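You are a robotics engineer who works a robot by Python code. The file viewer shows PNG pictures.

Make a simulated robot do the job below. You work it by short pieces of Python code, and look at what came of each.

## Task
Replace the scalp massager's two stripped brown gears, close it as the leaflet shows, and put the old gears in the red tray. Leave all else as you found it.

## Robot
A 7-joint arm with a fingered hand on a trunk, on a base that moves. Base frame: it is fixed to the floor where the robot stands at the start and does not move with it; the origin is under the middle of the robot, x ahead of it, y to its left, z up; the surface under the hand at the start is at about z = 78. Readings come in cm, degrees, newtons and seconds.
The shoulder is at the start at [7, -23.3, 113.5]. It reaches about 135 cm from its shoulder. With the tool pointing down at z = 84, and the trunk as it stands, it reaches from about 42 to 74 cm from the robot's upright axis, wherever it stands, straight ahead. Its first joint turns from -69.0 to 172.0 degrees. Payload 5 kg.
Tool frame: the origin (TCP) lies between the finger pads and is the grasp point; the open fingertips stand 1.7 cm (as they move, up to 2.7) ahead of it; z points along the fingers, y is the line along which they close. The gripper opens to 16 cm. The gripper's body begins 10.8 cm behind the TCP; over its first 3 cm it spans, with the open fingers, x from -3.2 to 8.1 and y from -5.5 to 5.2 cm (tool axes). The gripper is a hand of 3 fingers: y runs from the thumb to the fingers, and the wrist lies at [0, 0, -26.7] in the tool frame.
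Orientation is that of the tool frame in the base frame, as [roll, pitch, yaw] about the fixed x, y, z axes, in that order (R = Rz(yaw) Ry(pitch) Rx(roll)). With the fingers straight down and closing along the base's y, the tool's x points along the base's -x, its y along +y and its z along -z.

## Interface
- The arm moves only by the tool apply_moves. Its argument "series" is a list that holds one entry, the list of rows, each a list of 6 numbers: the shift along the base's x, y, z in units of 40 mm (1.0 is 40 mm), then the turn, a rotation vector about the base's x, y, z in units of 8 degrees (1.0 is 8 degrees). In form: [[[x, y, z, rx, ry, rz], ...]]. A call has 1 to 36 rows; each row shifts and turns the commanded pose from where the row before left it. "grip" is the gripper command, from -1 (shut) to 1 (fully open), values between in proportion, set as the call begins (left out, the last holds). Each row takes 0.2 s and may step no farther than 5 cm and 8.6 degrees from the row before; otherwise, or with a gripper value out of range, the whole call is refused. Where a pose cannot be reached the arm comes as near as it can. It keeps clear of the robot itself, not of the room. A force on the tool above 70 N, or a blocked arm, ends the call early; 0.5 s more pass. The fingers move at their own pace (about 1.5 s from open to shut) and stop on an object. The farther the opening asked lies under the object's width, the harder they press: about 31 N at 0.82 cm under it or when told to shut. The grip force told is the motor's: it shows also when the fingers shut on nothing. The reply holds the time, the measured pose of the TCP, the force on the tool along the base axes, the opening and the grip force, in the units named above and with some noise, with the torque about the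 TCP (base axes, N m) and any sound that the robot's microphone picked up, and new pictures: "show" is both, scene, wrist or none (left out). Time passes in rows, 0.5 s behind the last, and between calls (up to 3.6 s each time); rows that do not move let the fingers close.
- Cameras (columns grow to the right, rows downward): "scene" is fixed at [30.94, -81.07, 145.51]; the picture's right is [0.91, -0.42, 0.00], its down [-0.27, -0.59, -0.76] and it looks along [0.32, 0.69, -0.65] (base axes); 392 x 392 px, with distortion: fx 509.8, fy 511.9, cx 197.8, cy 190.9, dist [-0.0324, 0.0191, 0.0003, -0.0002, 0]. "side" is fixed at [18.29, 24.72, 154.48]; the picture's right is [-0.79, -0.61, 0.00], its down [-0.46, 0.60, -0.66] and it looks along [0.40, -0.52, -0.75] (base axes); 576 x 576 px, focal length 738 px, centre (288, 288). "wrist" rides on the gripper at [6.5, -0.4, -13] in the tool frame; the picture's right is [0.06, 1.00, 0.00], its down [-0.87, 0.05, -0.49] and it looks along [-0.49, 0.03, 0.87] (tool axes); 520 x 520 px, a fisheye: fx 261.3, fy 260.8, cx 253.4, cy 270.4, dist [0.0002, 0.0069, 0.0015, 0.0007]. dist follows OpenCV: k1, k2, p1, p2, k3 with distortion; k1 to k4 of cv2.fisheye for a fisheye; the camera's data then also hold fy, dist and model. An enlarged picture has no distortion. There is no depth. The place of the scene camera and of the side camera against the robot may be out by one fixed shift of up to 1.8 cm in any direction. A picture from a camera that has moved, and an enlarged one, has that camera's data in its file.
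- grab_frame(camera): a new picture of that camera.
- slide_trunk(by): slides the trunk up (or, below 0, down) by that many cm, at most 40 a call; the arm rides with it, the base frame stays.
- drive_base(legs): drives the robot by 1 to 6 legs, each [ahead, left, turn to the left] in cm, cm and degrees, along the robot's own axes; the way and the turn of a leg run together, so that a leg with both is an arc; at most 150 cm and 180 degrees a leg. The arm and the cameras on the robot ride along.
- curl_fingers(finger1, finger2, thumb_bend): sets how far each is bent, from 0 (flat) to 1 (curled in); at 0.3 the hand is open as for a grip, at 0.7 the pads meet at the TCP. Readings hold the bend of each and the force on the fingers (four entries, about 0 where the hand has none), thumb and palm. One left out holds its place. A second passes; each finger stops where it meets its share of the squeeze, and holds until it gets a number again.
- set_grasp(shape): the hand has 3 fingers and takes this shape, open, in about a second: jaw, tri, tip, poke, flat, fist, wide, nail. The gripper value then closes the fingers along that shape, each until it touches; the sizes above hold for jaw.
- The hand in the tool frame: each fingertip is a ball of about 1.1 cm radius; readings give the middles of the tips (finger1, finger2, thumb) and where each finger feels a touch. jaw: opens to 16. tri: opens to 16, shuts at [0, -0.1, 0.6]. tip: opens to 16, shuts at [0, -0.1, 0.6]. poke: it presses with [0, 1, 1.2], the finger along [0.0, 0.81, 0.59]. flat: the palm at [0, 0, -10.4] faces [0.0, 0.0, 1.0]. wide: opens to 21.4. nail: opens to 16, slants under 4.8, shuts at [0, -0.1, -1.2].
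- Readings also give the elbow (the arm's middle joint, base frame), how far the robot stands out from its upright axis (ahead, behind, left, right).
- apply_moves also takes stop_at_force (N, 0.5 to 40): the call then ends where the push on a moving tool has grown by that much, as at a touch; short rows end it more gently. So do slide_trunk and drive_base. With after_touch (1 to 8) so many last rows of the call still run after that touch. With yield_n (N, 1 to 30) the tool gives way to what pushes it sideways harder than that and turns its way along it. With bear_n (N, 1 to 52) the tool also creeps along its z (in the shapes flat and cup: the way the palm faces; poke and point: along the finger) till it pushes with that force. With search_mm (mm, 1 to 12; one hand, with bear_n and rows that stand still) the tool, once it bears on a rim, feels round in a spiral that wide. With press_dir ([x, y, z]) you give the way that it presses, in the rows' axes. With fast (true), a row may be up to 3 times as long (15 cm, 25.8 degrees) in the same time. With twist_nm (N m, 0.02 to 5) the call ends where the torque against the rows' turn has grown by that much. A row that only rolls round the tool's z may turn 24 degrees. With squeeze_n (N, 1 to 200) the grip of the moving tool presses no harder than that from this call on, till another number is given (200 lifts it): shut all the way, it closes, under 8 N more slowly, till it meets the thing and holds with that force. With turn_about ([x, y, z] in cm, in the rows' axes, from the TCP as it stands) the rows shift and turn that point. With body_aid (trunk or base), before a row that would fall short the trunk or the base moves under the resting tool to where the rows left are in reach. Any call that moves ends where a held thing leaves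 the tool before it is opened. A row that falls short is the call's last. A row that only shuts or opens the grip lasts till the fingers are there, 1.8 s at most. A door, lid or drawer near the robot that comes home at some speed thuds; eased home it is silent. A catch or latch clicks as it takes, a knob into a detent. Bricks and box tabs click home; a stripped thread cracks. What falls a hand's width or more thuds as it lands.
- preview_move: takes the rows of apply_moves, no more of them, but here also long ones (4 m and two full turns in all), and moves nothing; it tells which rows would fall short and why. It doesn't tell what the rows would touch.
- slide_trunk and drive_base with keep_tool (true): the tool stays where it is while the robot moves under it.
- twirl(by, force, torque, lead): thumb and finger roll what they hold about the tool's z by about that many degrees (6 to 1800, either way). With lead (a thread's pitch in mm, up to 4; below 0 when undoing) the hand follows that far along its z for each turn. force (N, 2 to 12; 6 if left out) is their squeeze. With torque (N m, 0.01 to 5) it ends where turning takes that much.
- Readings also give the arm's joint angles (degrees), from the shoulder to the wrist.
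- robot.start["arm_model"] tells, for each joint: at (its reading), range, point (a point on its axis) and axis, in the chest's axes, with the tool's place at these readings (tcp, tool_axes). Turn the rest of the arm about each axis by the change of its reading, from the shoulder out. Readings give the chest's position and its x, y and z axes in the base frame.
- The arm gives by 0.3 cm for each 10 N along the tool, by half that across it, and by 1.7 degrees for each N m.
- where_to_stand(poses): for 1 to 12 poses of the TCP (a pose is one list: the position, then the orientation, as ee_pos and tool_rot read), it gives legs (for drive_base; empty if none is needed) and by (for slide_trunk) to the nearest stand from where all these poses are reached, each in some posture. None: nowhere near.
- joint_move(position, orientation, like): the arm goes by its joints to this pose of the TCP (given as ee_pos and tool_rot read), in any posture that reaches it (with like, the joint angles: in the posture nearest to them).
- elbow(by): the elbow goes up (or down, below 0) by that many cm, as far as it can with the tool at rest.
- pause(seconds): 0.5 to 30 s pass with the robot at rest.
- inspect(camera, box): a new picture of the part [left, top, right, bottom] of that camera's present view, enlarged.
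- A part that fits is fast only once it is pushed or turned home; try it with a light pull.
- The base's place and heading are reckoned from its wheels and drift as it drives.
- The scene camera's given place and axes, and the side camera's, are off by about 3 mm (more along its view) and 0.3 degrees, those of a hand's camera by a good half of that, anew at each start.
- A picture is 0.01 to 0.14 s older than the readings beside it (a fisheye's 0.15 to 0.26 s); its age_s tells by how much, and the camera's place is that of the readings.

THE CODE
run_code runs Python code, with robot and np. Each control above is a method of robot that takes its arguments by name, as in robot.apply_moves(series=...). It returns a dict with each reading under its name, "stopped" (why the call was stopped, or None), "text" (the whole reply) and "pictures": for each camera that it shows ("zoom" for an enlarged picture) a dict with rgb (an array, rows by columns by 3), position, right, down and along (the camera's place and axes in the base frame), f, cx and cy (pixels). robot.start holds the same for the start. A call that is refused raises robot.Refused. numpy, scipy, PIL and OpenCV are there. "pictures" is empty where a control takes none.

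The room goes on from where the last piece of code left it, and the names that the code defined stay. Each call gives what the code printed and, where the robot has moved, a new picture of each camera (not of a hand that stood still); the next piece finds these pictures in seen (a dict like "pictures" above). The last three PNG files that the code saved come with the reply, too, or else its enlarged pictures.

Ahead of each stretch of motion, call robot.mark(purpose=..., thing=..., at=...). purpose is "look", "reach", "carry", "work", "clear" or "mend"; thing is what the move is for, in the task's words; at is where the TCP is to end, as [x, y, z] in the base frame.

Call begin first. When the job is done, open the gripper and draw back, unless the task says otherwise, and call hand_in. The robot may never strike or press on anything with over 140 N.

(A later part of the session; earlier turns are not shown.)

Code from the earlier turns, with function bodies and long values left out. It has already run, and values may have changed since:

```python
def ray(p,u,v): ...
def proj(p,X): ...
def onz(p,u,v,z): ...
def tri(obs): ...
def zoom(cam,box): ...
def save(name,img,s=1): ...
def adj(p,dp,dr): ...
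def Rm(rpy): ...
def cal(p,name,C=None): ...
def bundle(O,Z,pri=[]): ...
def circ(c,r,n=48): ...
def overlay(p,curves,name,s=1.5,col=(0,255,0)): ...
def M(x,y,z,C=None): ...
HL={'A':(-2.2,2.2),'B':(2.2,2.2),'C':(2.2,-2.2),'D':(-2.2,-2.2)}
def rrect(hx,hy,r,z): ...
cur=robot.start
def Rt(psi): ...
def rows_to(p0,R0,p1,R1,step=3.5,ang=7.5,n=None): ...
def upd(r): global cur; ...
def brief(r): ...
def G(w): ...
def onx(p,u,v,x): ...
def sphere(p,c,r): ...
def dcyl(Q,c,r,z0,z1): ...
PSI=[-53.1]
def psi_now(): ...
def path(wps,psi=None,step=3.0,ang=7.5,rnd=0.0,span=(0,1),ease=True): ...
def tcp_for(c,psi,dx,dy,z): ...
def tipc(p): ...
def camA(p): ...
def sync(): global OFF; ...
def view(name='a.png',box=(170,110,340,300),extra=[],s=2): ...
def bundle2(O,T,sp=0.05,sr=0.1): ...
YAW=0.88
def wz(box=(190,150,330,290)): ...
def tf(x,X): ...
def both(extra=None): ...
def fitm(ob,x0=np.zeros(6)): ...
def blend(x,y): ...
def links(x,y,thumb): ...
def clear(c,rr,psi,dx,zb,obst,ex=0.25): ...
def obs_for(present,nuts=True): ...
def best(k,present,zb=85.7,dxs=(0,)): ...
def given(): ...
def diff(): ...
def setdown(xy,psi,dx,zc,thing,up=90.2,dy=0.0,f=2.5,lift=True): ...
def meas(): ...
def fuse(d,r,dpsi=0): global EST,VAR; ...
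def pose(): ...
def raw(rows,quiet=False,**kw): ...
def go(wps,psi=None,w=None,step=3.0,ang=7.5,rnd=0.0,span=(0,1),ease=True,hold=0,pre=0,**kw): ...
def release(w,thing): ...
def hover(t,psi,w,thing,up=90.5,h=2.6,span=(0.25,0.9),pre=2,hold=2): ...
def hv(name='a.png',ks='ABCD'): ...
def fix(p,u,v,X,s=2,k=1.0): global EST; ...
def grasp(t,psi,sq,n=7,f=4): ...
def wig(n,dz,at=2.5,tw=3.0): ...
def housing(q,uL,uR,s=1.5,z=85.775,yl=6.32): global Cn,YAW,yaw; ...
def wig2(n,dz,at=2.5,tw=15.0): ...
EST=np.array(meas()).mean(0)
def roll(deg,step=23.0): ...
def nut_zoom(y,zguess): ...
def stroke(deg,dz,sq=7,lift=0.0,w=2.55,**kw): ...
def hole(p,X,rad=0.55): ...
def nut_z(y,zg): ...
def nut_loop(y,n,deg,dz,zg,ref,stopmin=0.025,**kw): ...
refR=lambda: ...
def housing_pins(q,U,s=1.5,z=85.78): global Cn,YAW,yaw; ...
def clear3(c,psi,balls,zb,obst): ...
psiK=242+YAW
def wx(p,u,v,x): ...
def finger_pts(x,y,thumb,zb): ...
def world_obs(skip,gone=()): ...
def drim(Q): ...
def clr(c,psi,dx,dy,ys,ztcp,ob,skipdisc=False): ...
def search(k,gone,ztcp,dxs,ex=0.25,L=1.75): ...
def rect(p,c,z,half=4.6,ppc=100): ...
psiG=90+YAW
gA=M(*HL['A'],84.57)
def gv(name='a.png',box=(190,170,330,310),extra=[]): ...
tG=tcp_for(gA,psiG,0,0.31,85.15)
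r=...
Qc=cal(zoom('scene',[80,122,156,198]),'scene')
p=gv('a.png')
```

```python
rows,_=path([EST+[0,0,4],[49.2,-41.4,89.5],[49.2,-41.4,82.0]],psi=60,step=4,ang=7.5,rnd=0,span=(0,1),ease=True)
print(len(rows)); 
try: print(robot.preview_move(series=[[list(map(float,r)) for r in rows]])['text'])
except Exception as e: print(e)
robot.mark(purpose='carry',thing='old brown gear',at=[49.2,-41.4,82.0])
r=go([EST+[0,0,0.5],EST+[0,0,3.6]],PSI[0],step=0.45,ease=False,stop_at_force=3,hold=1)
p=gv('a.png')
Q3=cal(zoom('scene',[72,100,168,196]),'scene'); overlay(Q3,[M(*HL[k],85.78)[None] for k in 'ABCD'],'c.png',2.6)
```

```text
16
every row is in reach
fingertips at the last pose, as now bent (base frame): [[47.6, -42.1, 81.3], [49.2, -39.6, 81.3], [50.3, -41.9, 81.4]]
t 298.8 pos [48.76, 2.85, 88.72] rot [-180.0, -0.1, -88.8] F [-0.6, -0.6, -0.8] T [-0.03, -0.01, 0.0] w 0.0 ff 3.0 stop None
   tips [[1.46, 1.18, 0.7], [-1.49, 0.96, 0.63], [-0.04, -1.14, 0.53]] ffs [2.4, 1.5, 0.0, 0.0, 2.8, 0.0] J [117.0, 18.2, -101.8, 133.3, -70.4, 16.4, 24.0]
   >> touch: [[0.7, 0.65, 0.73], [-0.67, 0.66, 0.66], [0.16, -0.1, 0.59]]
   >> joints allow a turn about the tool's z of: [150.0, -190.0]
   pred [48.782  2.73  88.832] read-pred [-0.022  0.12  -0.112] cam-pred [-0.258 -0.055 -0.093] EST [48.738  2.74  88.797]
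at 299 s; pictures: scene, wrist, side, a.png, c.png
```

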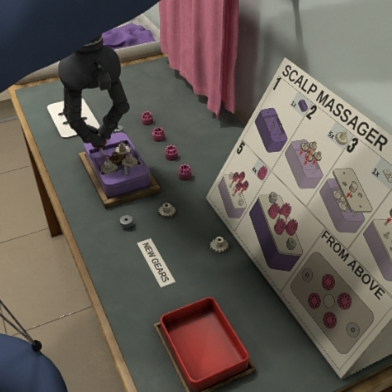

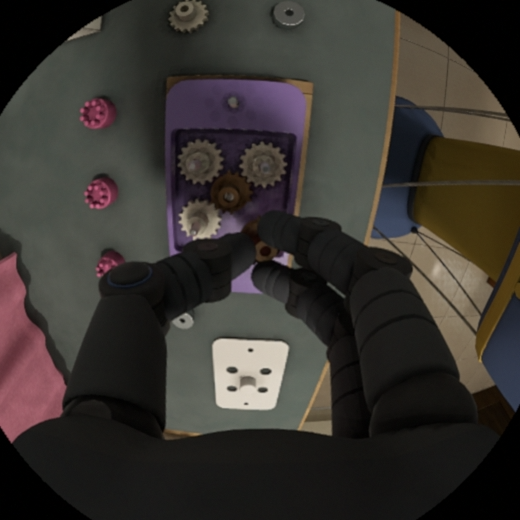

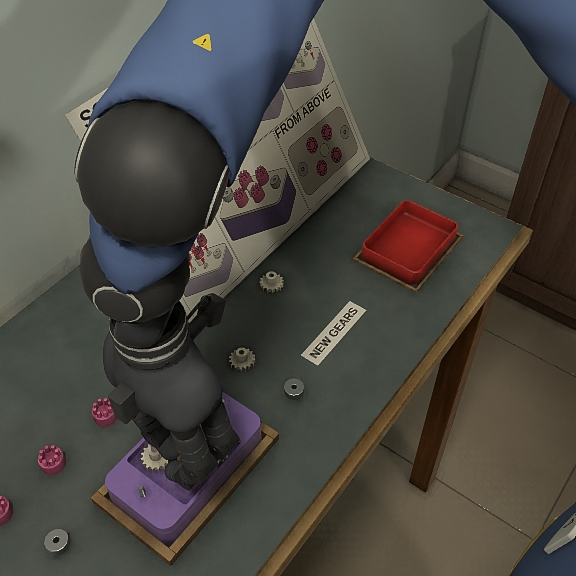

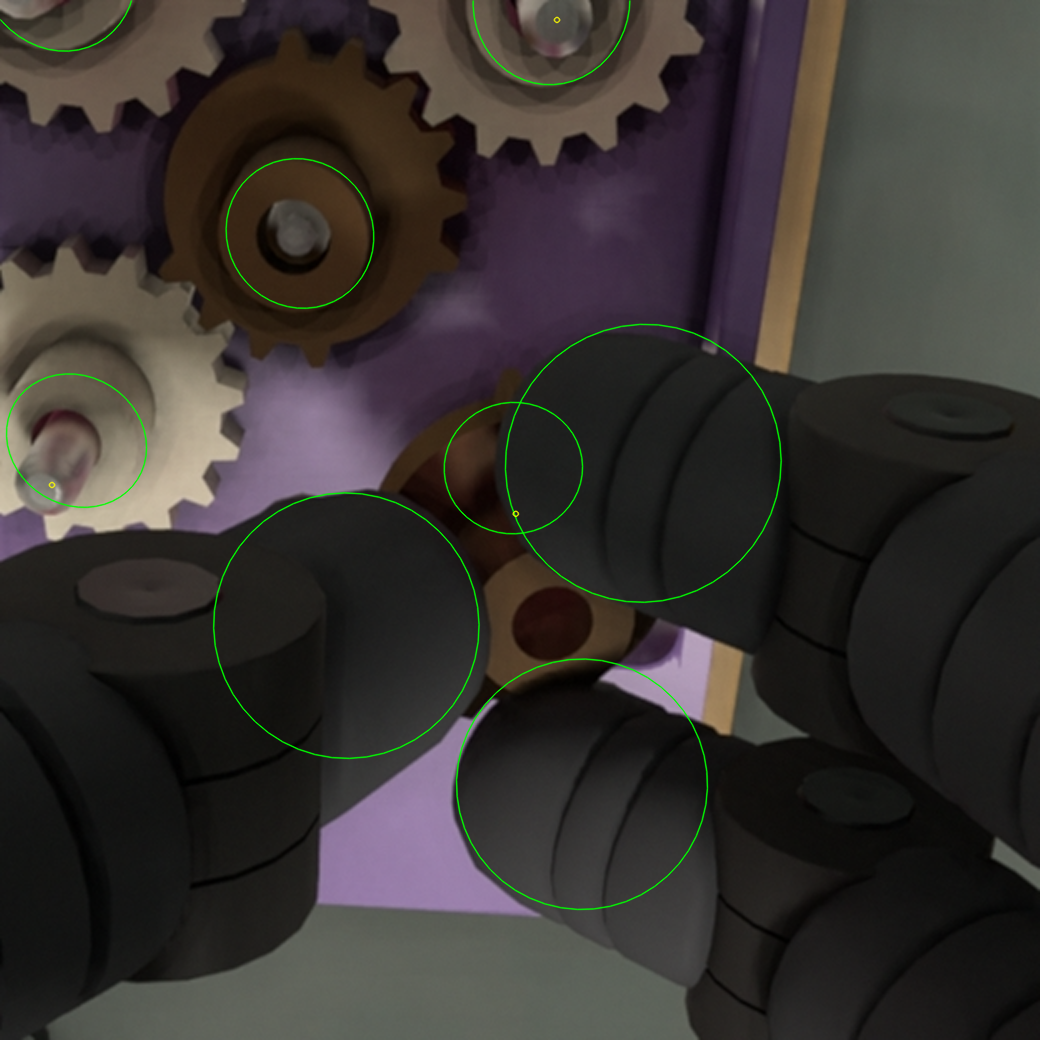

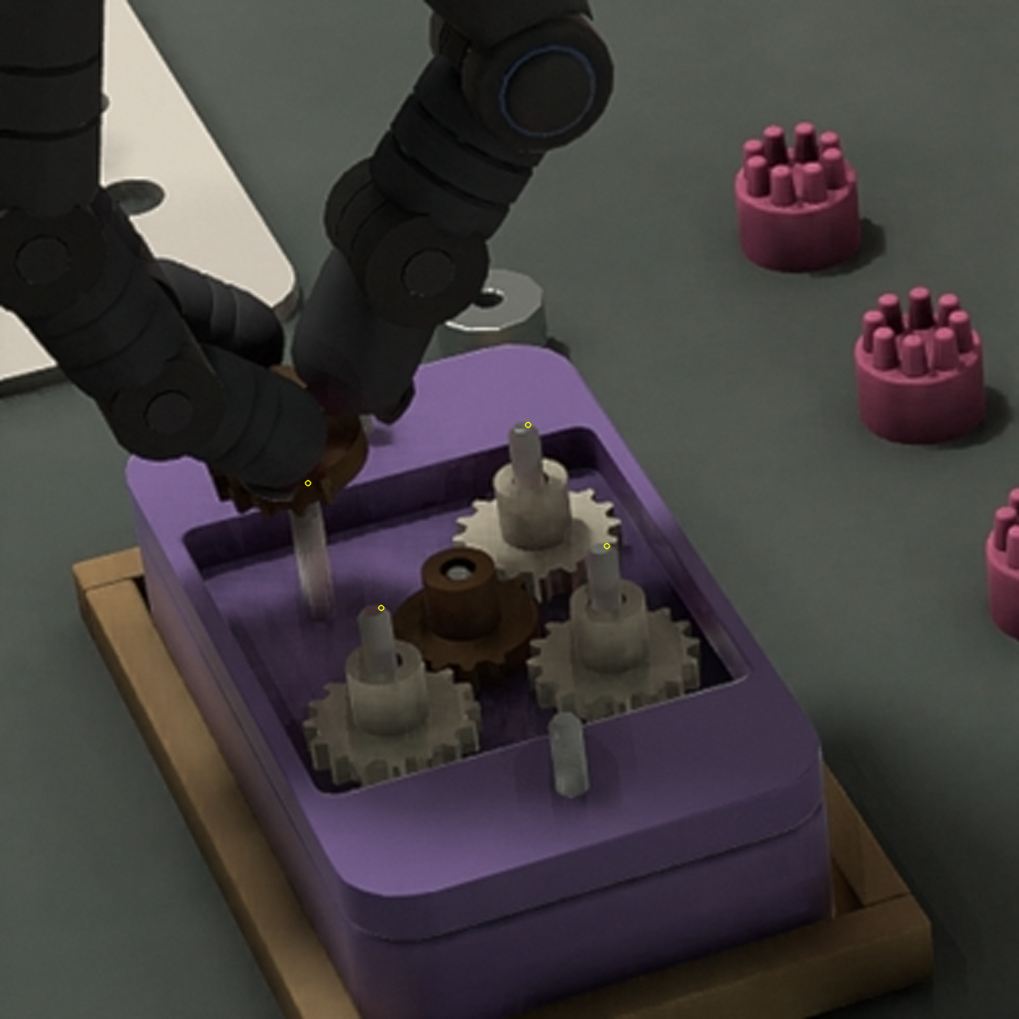

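```python
Qs=cal(zoom('side',[345,180,475,310]),'side'); Qc=cal(zoom('scene',[145,282,255,392]),'scene')
def trayc(c,hx,hy,z,r=0.9,a=0):
    pts=[]
    for sx,sy,a0 in((1,1,0),(-1,1,90),(-1,-1,180),(1,-1,270)):
        for t in np.radians(np.linspace(a0,a0+90,6)): pts.append([sx*(hx-r)+r*np.cos(t),sy*(hy-r)+r*np.sin(t)])
    pts=np.array(pts+pts[:1]); ca,sa=np.cos(np.radians(a)),np.sin(np.radians(a))
    return np.c_[c[0]+pts[:,0]*ca-pts[:,1]*sa,c[1]+pts[:,0]*sa+pts[:,1]*ca,np.full(len(pts),z)]
cv=[trayc((49.2,-43.5),4.15,5.65,82),trayc((49.2,-43.5),4.15,5.65,79.4)]
overlay(Qs,cv,'b.png',1.8); overlay(Qc,cv,'c.png',2.6)
```

```text
at 299 s; pictures: b.png, c.png
```

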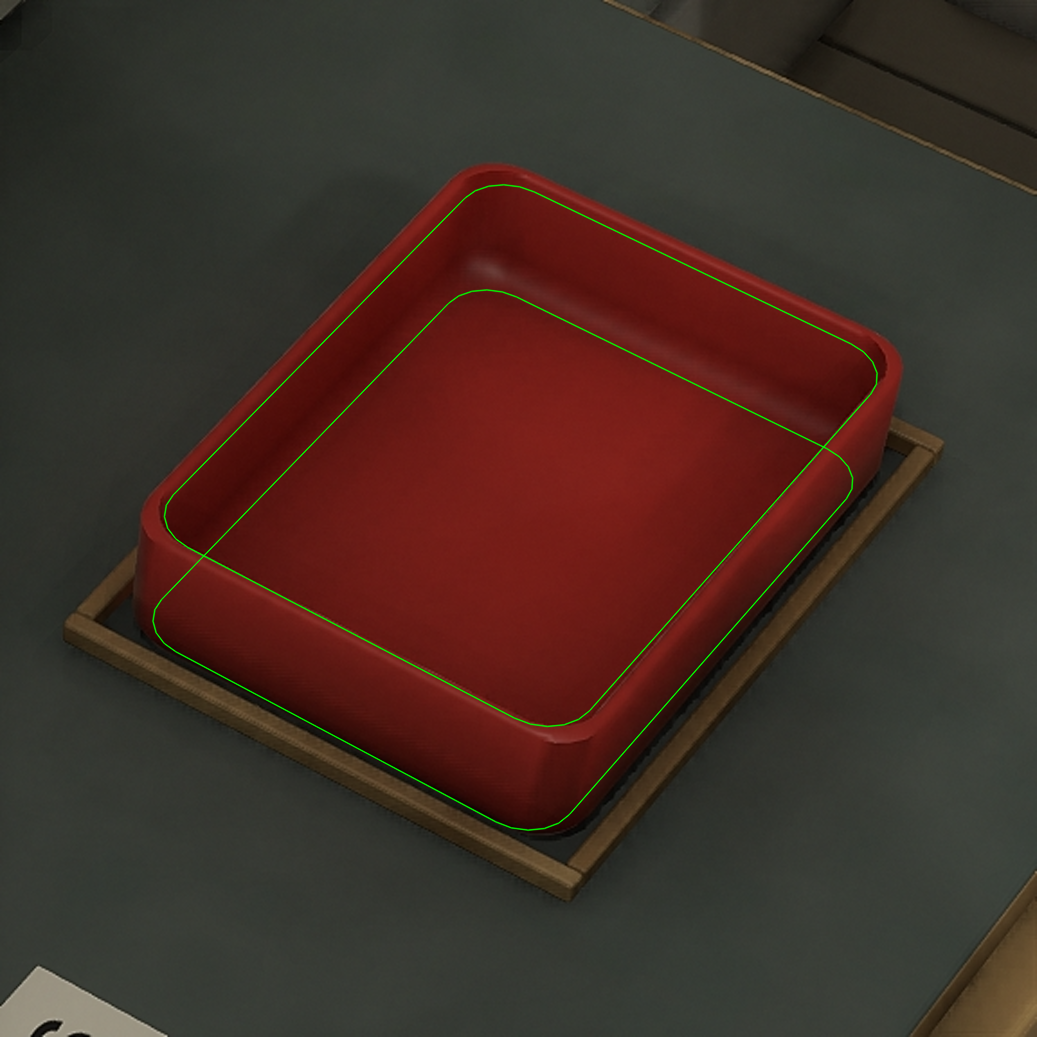

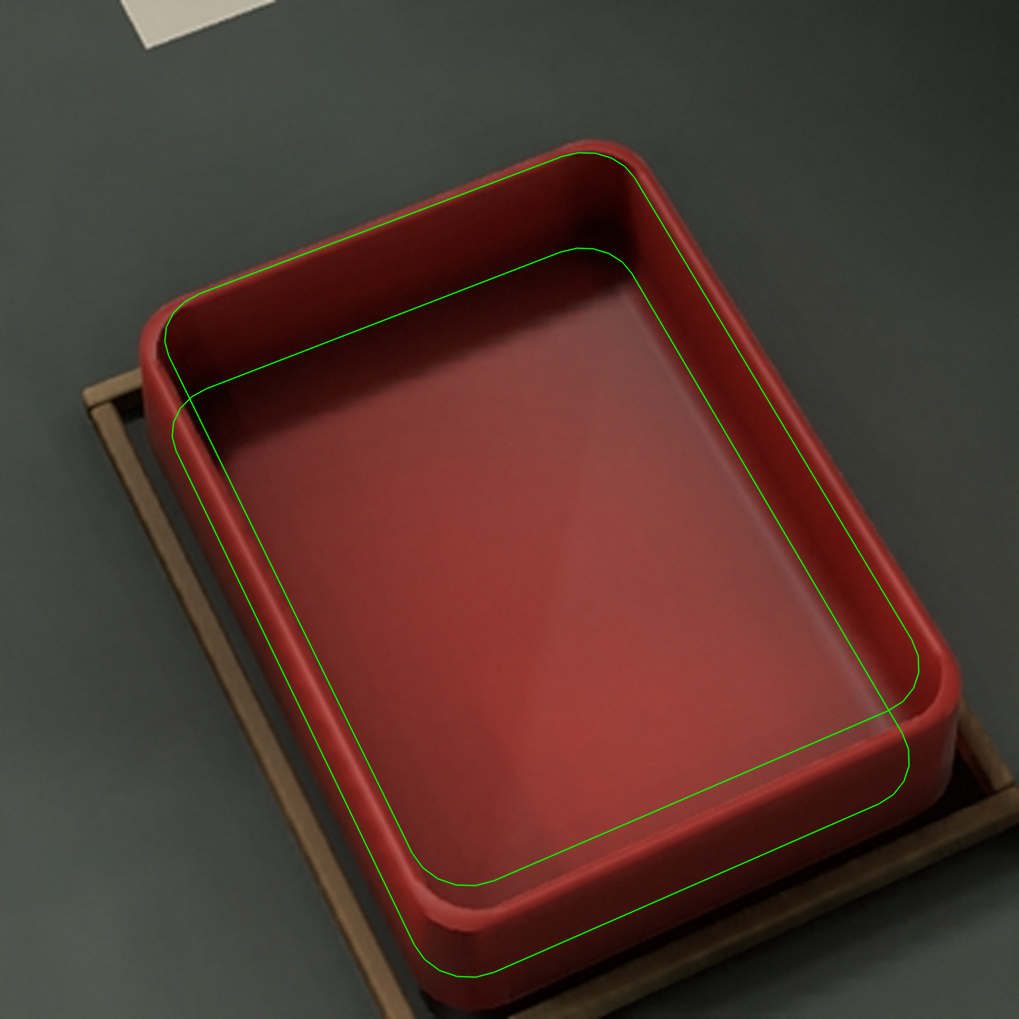

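```python
def trayclr(t,psi,ys=(1.6,1.6,-1.7)):
    R=Rt(psi).as_matrix(); out=[]
    for x,y,th in zip((1.5,-1.5,0),ys,(0,0,1)):
        F=finger_pts(x,y,th,t[2]-(0.5 if th else 0.6)); X=np.array(t[:2])+np.outer(F[:,0],R[:2,0])+np.outer(F[:,1],R[:2,1])
        dh=np.minimum(4.15-abs(X[:,0]-49.2),5.65-abs(X[:,1]+43.5)); dz=np.maximum(F[:,2]-82.1,0)
        out.append((np.hypot(np.maximum(dh,0),dz)-F[:,3]).min())
    return np.round(out,2)
for psi in (0,20,40,60,90):
    for t in ([49.4,-45.6,82.0],[49.6,-45.6,82.0],[49.4,-42.2,82.0]): print(psi,t,trayclr(t,psi))
```

```text
0 [49.4, -45.6, 82.0] [1.75 1.35 0.22]
0 [49.6, -45.6, 82.0] [1.95 1.15 0.22]
0 [49.4, -42.2, 82.0] [0.12 0.12 2.74]
20 [49.4, -45.6, 82.0] [0.82 2.04 0.31]
20 [49.6, -45.6, 82.0] [1.01 1.84 0.31]
20 [49.4, -42.2, 82.0] [ 0.64 -0.08  1.97]
40 [49.4, -45.6, 82.0] [0.18 2.18 0.65]
40 [49.6, -45.6, 82.0] [0.34 2.37 0.65]
40 [49.4, -42.2, 82.0] [0.18 0.01 1.29]
60 [49.4, -45.6, 82.0] [-0.07  1.07  0.81]
60 [49.6, -45.6, 82.0] [0.07 1.25 0.62]
60 [49.4, -42.2, 82.0] [-0.07  0.45  0.81]
90 [49.4, -45.6, 82.0] [0.12 0.12 0.56]
90 [49.6, -45.6, 82.0] [0.25 0.25 0.39]
90 [49.4, -42.2, 82.0] [0.12 0.12 0.56]
at 299 s; pictures: none, as the robot has not moved
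```

```python
t=np.array([49.75,-45.7,82.0]); p0=EST.copy()
robot.mark(purpose='carry',thing='old brown gear',at=list(t))
r=go([p0+[0,0,1.6],[49.3,-12,90.4],[t[0],t[1],88.5],t+[0,0,1.6]],40,step=3.0,ang=7.5,rnd=2.5,span=(0.08,0.85),hold=1)
Qs=cal(zoom('side',[345,160,475,290]),'side'); Qc=cal(zoom('scene',[135,262,265,392]),'scene')
overlay(Qs,cv[:1],'b.png',1.5); overlay(Qc,cv[:1],'c.png',2)
p=view('a.png',(130,100,390,360),cv,s=2)
```

```text
t 303.3 pos [49.89, -45.78, 83.41] rot [-179.9, 0.0, -140.1] F [0.1, 0.5, -0.3] T [0.0, 0.0, 0.04] w 0.0 ff 3.1 stop None
   tips [[1.46, 1.18, 0.7], [-1.49, 0.96, 0.63], [-0.04, -1.14, 0.53]] ffs [2.2, 1.4, 0.0, 0.1, 2.7, 0.0] J [139.3, 73.6, -137.6, 134.6, -81.9, 8.8, 16.3]
   >> touch: [[0.76, 0.67, 0.69], [-0.73, 0.52, 0.64], [0.0, -0.12, 0.6]]
   >> joints allow a turn about the tool's z of: [150.0, -180.0]
   pred [ 49.75 -45.7   83.6 ] read-pred [ 0.14 -0.08 -0.19] cam-pred [ 0.013 -0.035 -0.121] EST [ 49.818 -45.751  83.462]
at 303 s; pictures: scene, wrist, side, b.png, c.png, a.png
```

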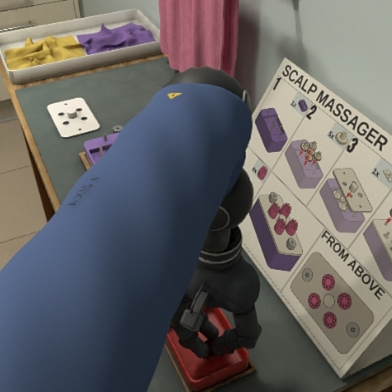

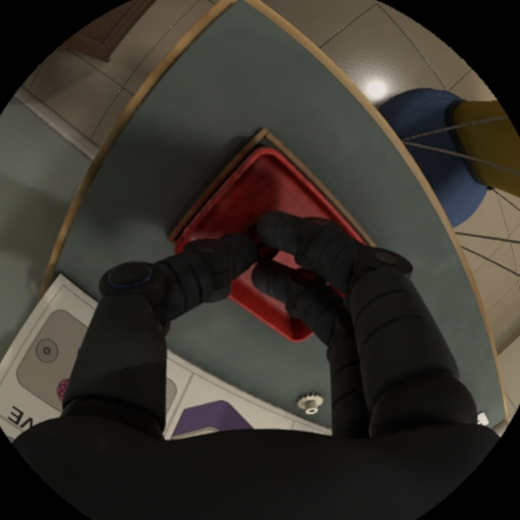

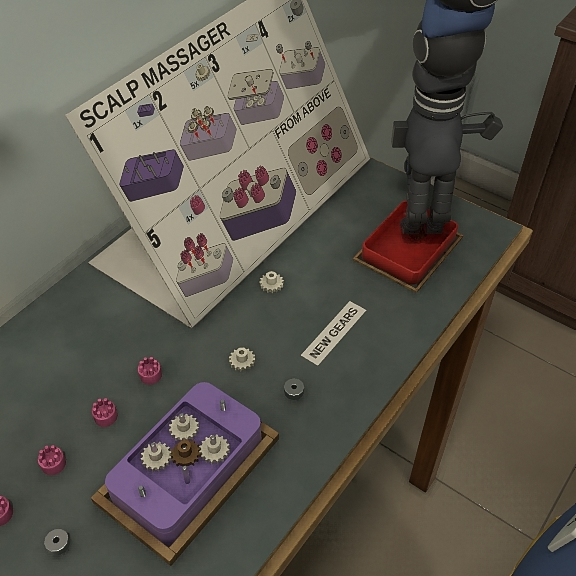

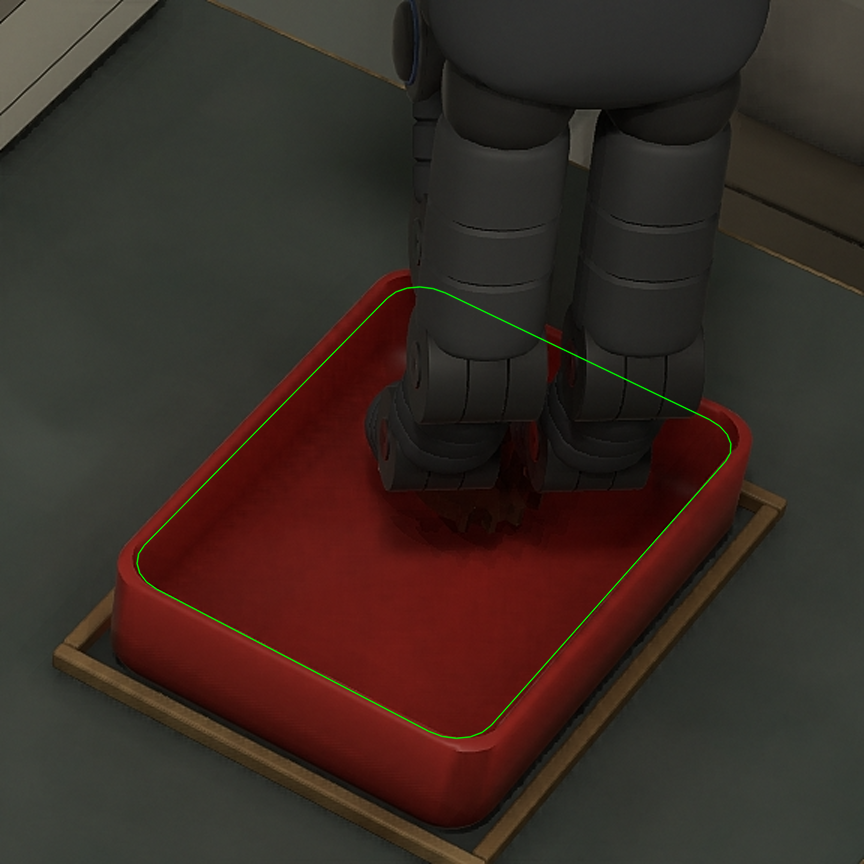

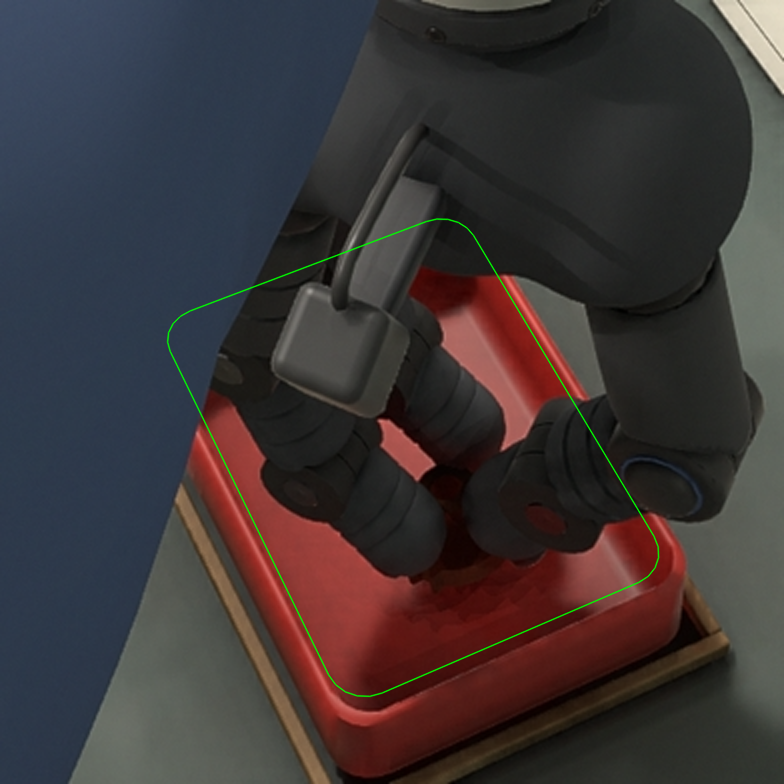

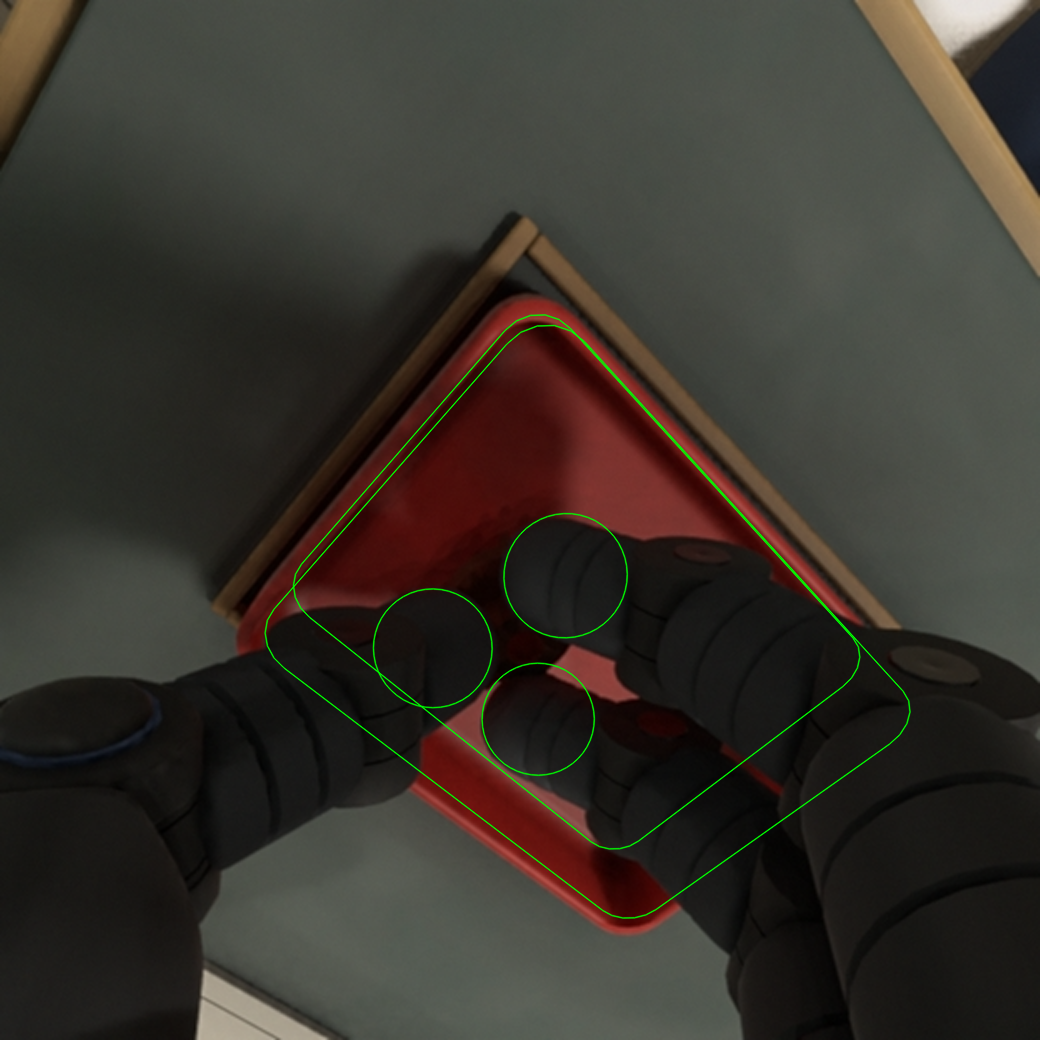

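```python
r=go([[EST[0],EST[1],81.85]],40,step=0.35,ease=False,stop_at_force=2.0)
q=cal(zoom('side',[120,380,250,510]),'side'); overlay(q,[M(*HL[k],85.78)[None] for k in 'ABCD']+[circ(M(0,0,84.57),0.7)],'b.png',1.5)
Ql=zoom('side',[165,60,255,170]); save('c.png',Ql['rgb'],1.5)
Qc=cal(zoom('scene',[165,305,245,385]),'scene'); save('a.png',np.clip(Qc['rgb']*1.8,0,255),1.5)
```

```text
t 304.6 pos [49.8, -45.68, 82.17] rot [-179.9, 0.0, -140.1] F [-0.7, 0.7, 0.5] T [0.0, 0.03, 0.01] w 0.0 ff 3.3 stop None
   tips [[1.49, 1.04, 0.59], [-1.49, 0.96, 0.63], [-0.04, -1.14, 0.53]] ffs [3.0, 1.5, 0.0, 0.0, 2.7, 0.1] J [137.6, 73.6, -137.9, 134.3, -80.7, 7.2, 16.2]
   >> touch: [[0.81, 0.84, 0.9], [-0.77, 0.56, 0.75], [0.0, -0.13, 0.71]]
   >> joints allow a turn about the tool's z of: [150.0, -180.0]
   pred [ 49.818 -45.751  81.85 ] read-pred [-0.018  0.071  0.32 ] cam-pred [0.045 0.076 0.209] EST [ 49.825 -45.714  81.983]
at 305 s; pictures: scene, wrist, side, b.png, c.png, a.png
```

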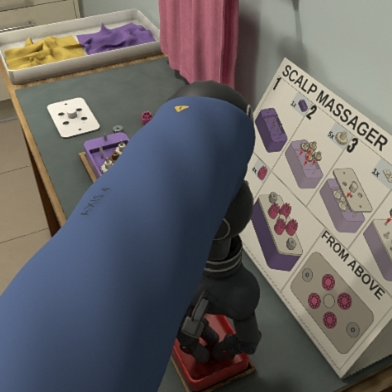

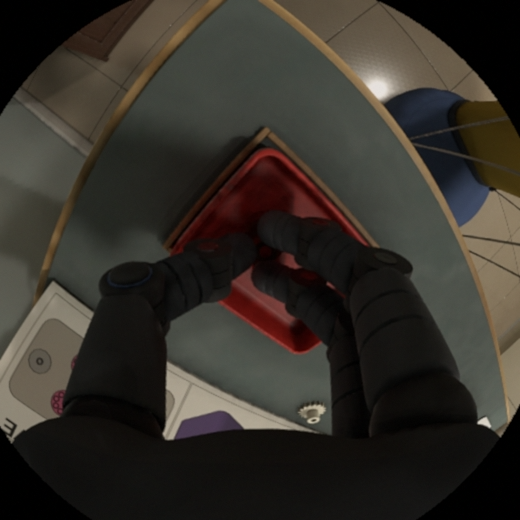

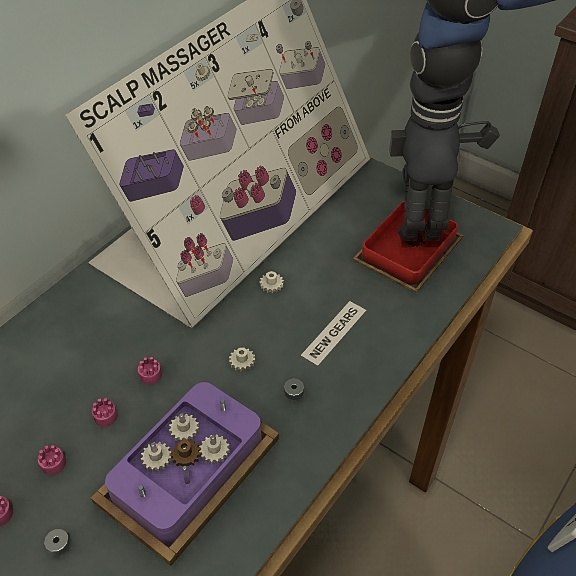

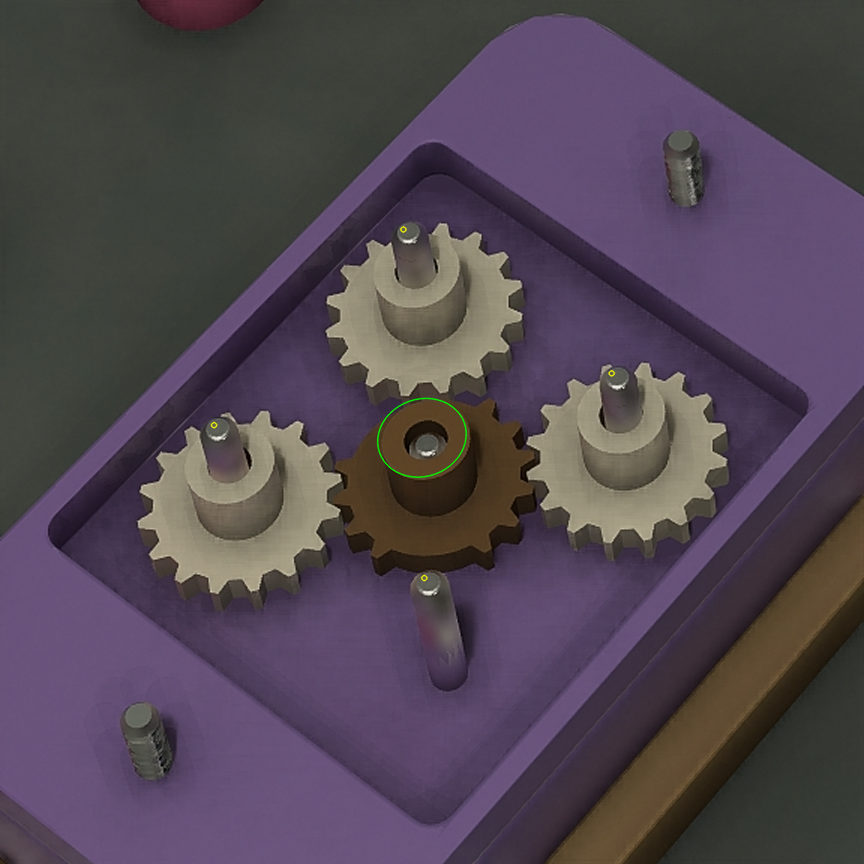

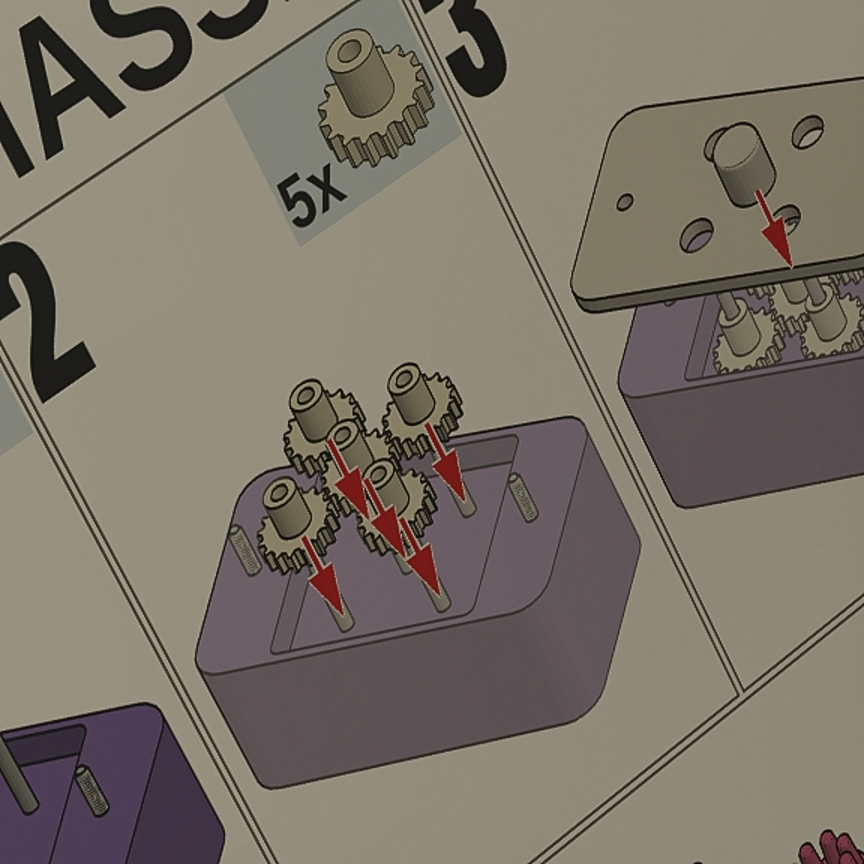

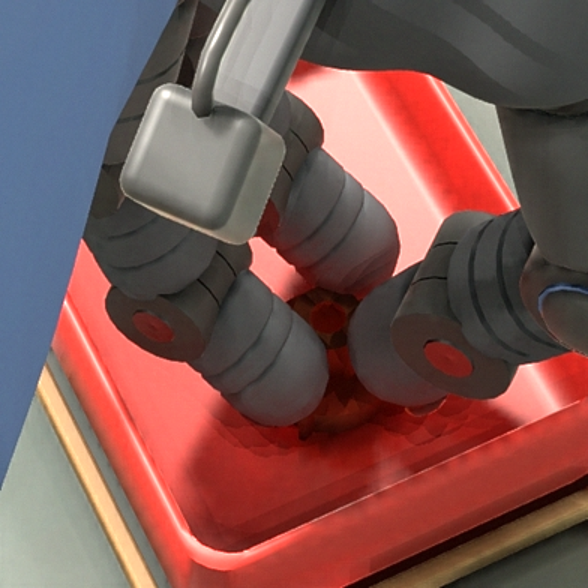

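```python
housing_pins(q,dict(A=(429,582),B=(218,428),C=(409,232),D=(617,377)))
for psi in (57,59,60,61,62,63,64,66):
  for dx in (0.7,0.75,0.85):
    ob=world_obs('M',('A',))
    print(psi,dx,'open',np.round(clr((0,0),psi,dx,-0.09,(1.74,1.74,-1.92),85.2,ob),2),'shut',np.round(clr((0,0),psi,dx,-0.09,(1.49,1.0,-1.67),85.2,ob),2),'open hi',np.round(clr((0,0),psi,dx,-0.09,(1.74,1.74,-1.92),85.05,ob),2))
```

```text
[50.562  0.501  0.   ] 0.8655178152212912 [ 0.008 -0.004 -0.01  -0.008 -0.002  0.009  0.004  0.003 -0.004]
57 0.7 open [ 0.05  0.16 -0.06] shut [0.04 0.18 0.06] open hi [ 0.05  0.16 -0.11]
57 0.75 open [ 0.    0.21 -0.02] shut [-0.    0.16  0.1 ] open hi [ 0.    0.21 -0.07]
57 0.85 open [-0.1   0.31  0.05] shut [-0.1   0.12  0.19] open hi [-0.1   0.31  0.01]
59 0.7 open [0.16 0.05 0.  ] shut [0.15 0.08 0.14] open hi [ 0.16  0.05 -0.04]
59 0.75 open [0.11 0.1  0.04] shut [0.1  0.13 0.18] open hi [ 0.11  0.1  -0.  ]
59 0.85 open [0.01 0.2  0.12] shut [0.   0.21 0.24] open hi [0.01 0.2  0.07]
60 0.7 open [0.21 0.   0.04] shut [0.2  0.03 0.18] open hi [ 0.21  0.   -0.01]
60 0.75 open [0.16 0.05 0.07] shut [0.15 0.08 0.22] open hi [0.16 0.05 0.03]
60 0.85 open [0.06 0.15 0.15] shut [0.05 0.18 0.24] open hi [0.06 0.15 0.11]
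61 0.7 open [ 0.26 -0.05  0.07] shut [ 0.26 -0.02  0.21] open hi [ 0.26 -0.05  0.02]
61 0.75 open [0.22 0.   0.11] shut [0.21 0.03 0.24] open hi [0.22 0.   0.06]
61 0.85 open [0.12 0.1  0.18] shut [0.11 0.12 0.24] open hi [0.12 0.1  0.14]
62 0.7 open [ 0.32 -0.1   0.1 ] shut [ 0.3  -0.07  0.24] open hi [ 0.32 -0.1   0.06]
62 0.75 open [ 0.27 -0.05  0.14] shut [ 0.26 -0.02  0.24] open hi [ 0.27 -0.05  0.1 ]
62 0.85 open [0.17 0.05 0.22] shut [0.16 0.07 0.24] open hi [0.17 0.05 0.18]
63 0.7 open [ 0.37 -0.15  0.13] shut [ 0.3  -0.12  0.24] open hi [ 0.34 -0.15  0.09]
63 0.75 open [ 0.32 -0.1   0.17] shut [ 0.29 -0.07  0.24] open hi [ 0.32 -0.1   0.13]
63 0.85 open [ 0.22 -0.    0.24] shut [0.21 0.02 0.24] open hi [ 0.22 -0.    0.21]
64 0.7 open [ 0.38 -0.2   0.16] shut [ 0.29 -0.17  0.24] open hi [ 0.34 -0.2   0.12]
64 0.75 open [ 0.37 -0.15  0.21] shut [ 0.29 -0.12  0.24] open hi [ 0.33 -0.15  0.17]
64 0.85 open [ 0.27 -0.05  0.24] shut [ 0.26 -0.03  0.25] open hi [ 0.27 -0.05  0.21]
66 0.7 open [ 0.31 -0.3   0.23] shut [ 0.27 -0.27  0.24] open hi [ 0.29 -0.3   0.19]
66 0.75 open [ 0.35 -0.25  0.24] shut [ 0.27 -0.22  0.24] open hi [ 0.33 -0.25  0.21]
66 0.85 open [ 0.38 -0.15  0.24] shut [ 0.29 -0.13  0.24] open hi [ 0.32 -0.15  0.21]
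at 305 s; pictures: none, as the robot has not moved
```

```python
psiM=60.3+YAW; tM=tcp_for(M(0,0,0),psiM,0.8,-0.09,85.15); print(tM)
robot.mark(purpose='clear',thing='old brown gear',at=[EST[0],EST[1],86])
r=raw([[0]*6]*3+[[0,0,0.4/4,0,0,0],[0,0,1.0/4,0,0,0]],grip=G(1.4),squeeze_n=200)
p0=EST.copy(); robot.mark(purpose='reach',thing='old brown middle gear',at=list(tM))
r=go([p0+[0,0,3.5],[50.3,-14,90.2],[tM[0],tM[1],90.2],[tM[0],tM[1],87.9]],psiM,step=3.2,ang=7.5,rnd=2.2,span=(0.1,0.85),hold=2)
p=gv('a.png'); Qs=cal(zoom('side',[345,180,475,310]),'side'); save('b.png',Qs['rgb'],1.2)
```

```text
[50.869  1.246 85.15 ]
t 306.7 pos [49.94, -45.73, 83.45] rot [180.0, 0.1, -140.1] F [-0.1, -0.6, 0.2] T [-0.03, 0.01, -0.01] w 1.56 ff 0.0 stop None
   tips [[1.45, 1.77, 0.66], [-1.47, 1.88, 0.6], [0.09, -1.89, 0.44]] ffs [0.3, 0.4, 0.0, 0.1, 0.1, 0.0] J [138.6, 73.8, -136.8, 134.5, -82.0, 8.7, 16.2]
   >> touch: [[0.59, 1.4, 0.72], [-0.61, 1.37, 0.71], -]
   >> joints allow a turn about the tool's z of: [150.0, -180.0]
   pred [ 49.825 -45.714  83.383] read-pred [ 0.115 -0.016  0.067] cam-pred [-0.059 -0.079  0.048] EST [ 49.836 -45.732  83.405]
t 310.9 pos [50.91, 1.19, 87.87] rot [179.9, 0.2, -118.7] F [-0.2, 0.0, 0.5] T [-0.02, 0.0, -0.02] w 1.5 ff 0.1 stop None
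   tips [[1.45, 1.77, 0.66], [-1.47, 1.88, 0.6], [0.09, -1.89, 0.44]] ffs [0.3, 0.2, 0.1, 0.0, 0.1, 0.0] J [124.3, 18.0, -112.9, 132.3, -59.9, 16.5, 50.9]
   >> mean force: [0.17, 0.35, -0.41]
   >> joints allow a turn about the tool's z of: [120.0, -220.0]
   pred [50.869  1.246 87.9  ] read-pred [ 0.041 -0.056 -0.03 ] cam-pred [-0.12  -0.037 -0.106] EST [50.835  1.206 87.841]
at 311 s; pictures: scene, wrist, side, a.png, b.png
```

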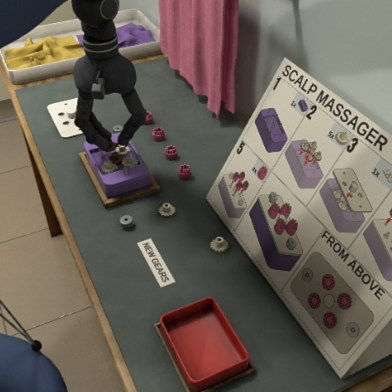

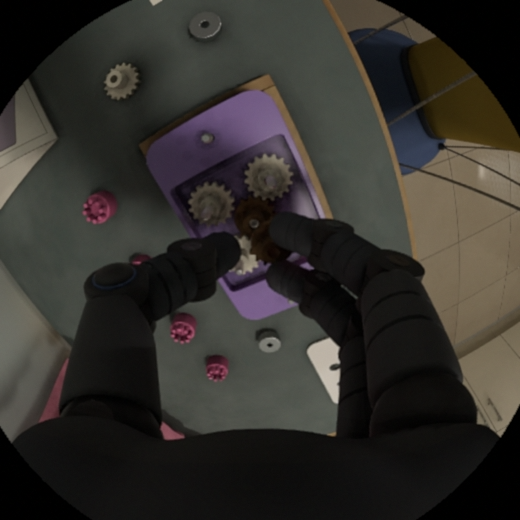

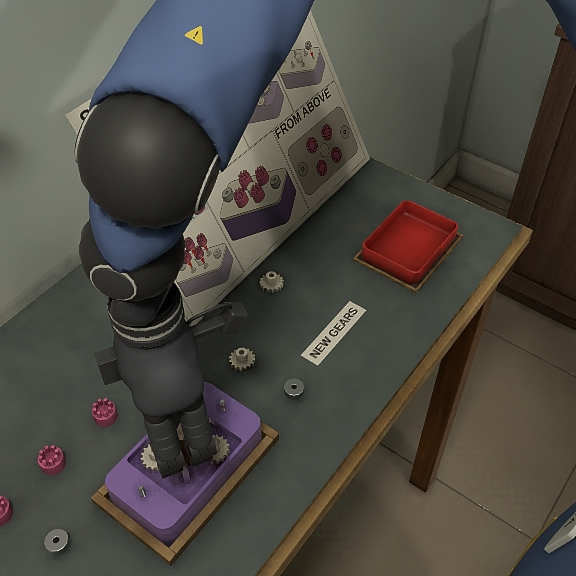

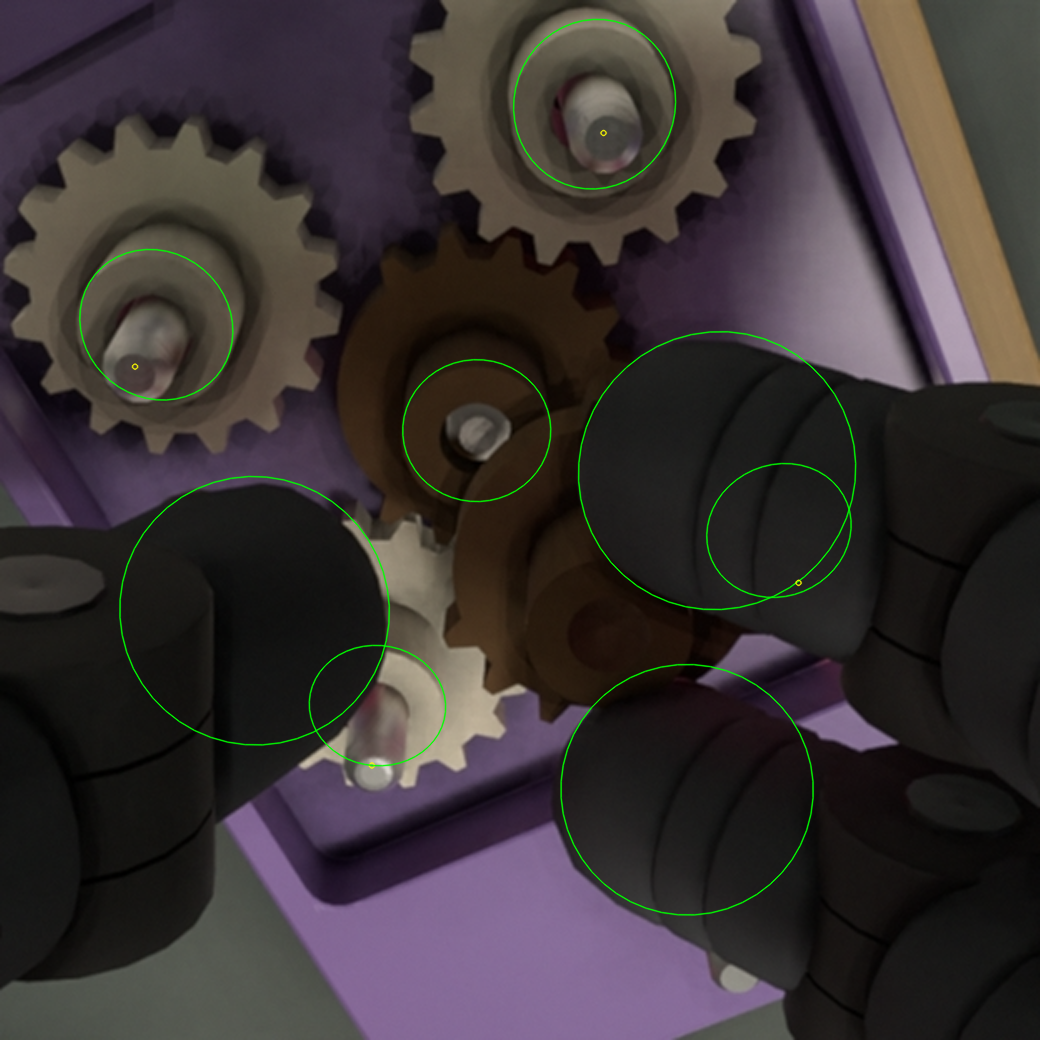

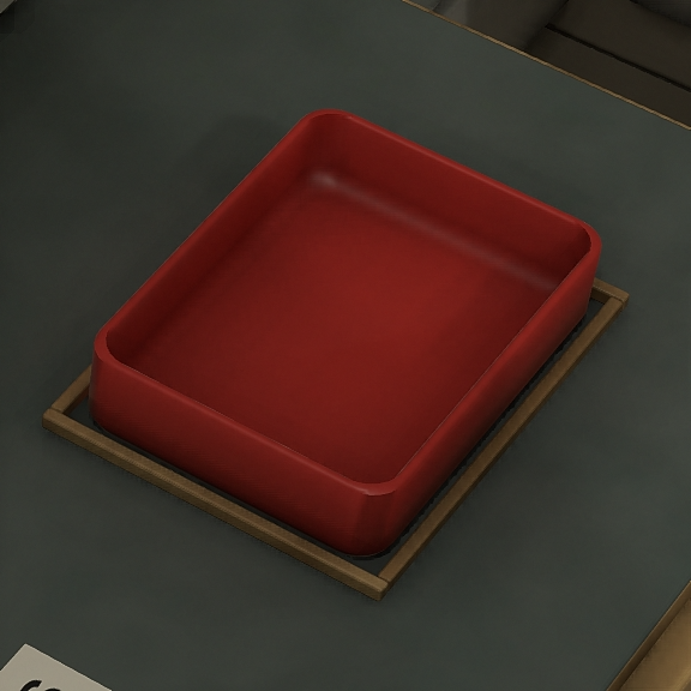

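```python
Qc=cal(zoom('scene',[88,122,152,186]),'scene'); save('c.png',np.clip(Qc['rgb']*1.7,0,255),2.4)
Qs=cal(zoom('side',[135,405,231,501]),'side'); save('b.png',np.clip(Qs['rgb']*1.7,0,255),1.7)
print(cur['text'])
```

```text
t: 310.9
ee_pos: [50.91, 1.19, 87.87]
tool_rot: [179.9, 0.2, -118.7]
ft_force: [-0.2, 0.0, 0.5]
mean force: [0.17, 0.35, -0.41]
ft_torque: [-0.02, 0.0, -0.02]
gripper_width: 1.5
finger_force: 0.1
shape: tip
bend: [0.67, 0.66, 0.66]
finger forces: [0.3, 0.2, 0.1, 0.0, 0.1, 0.0]
fingertips: [[1.45, 1.77, 0.66], [-1.47, 1.88, 0.6], [0.09, -1.89, 0.44]]
joint angles: [124.3, 18.0, -112.9, 132.3, -59.9, 16.5, 50.9]
elbow: [52.87, -37.51, 143.06]
joints allow a turn about the tool's z of: [120.0, -220.0]
trunk travel left (down, up): [-52.5, 41.5]
robot x, y, heading: [-0.05, 0.41, -0.3]
stands out: [62.6, 28.0, 28.0, 47.1]
chest position: [0.43, -0.29, 113.54]
chest axes: [[1.0, 0.0002, -0.004], [-0.0001, 1.0, 0.0024], [0.004, -0.0024, 1.0]]
at 311 s; pictures: c.png, b.png
```

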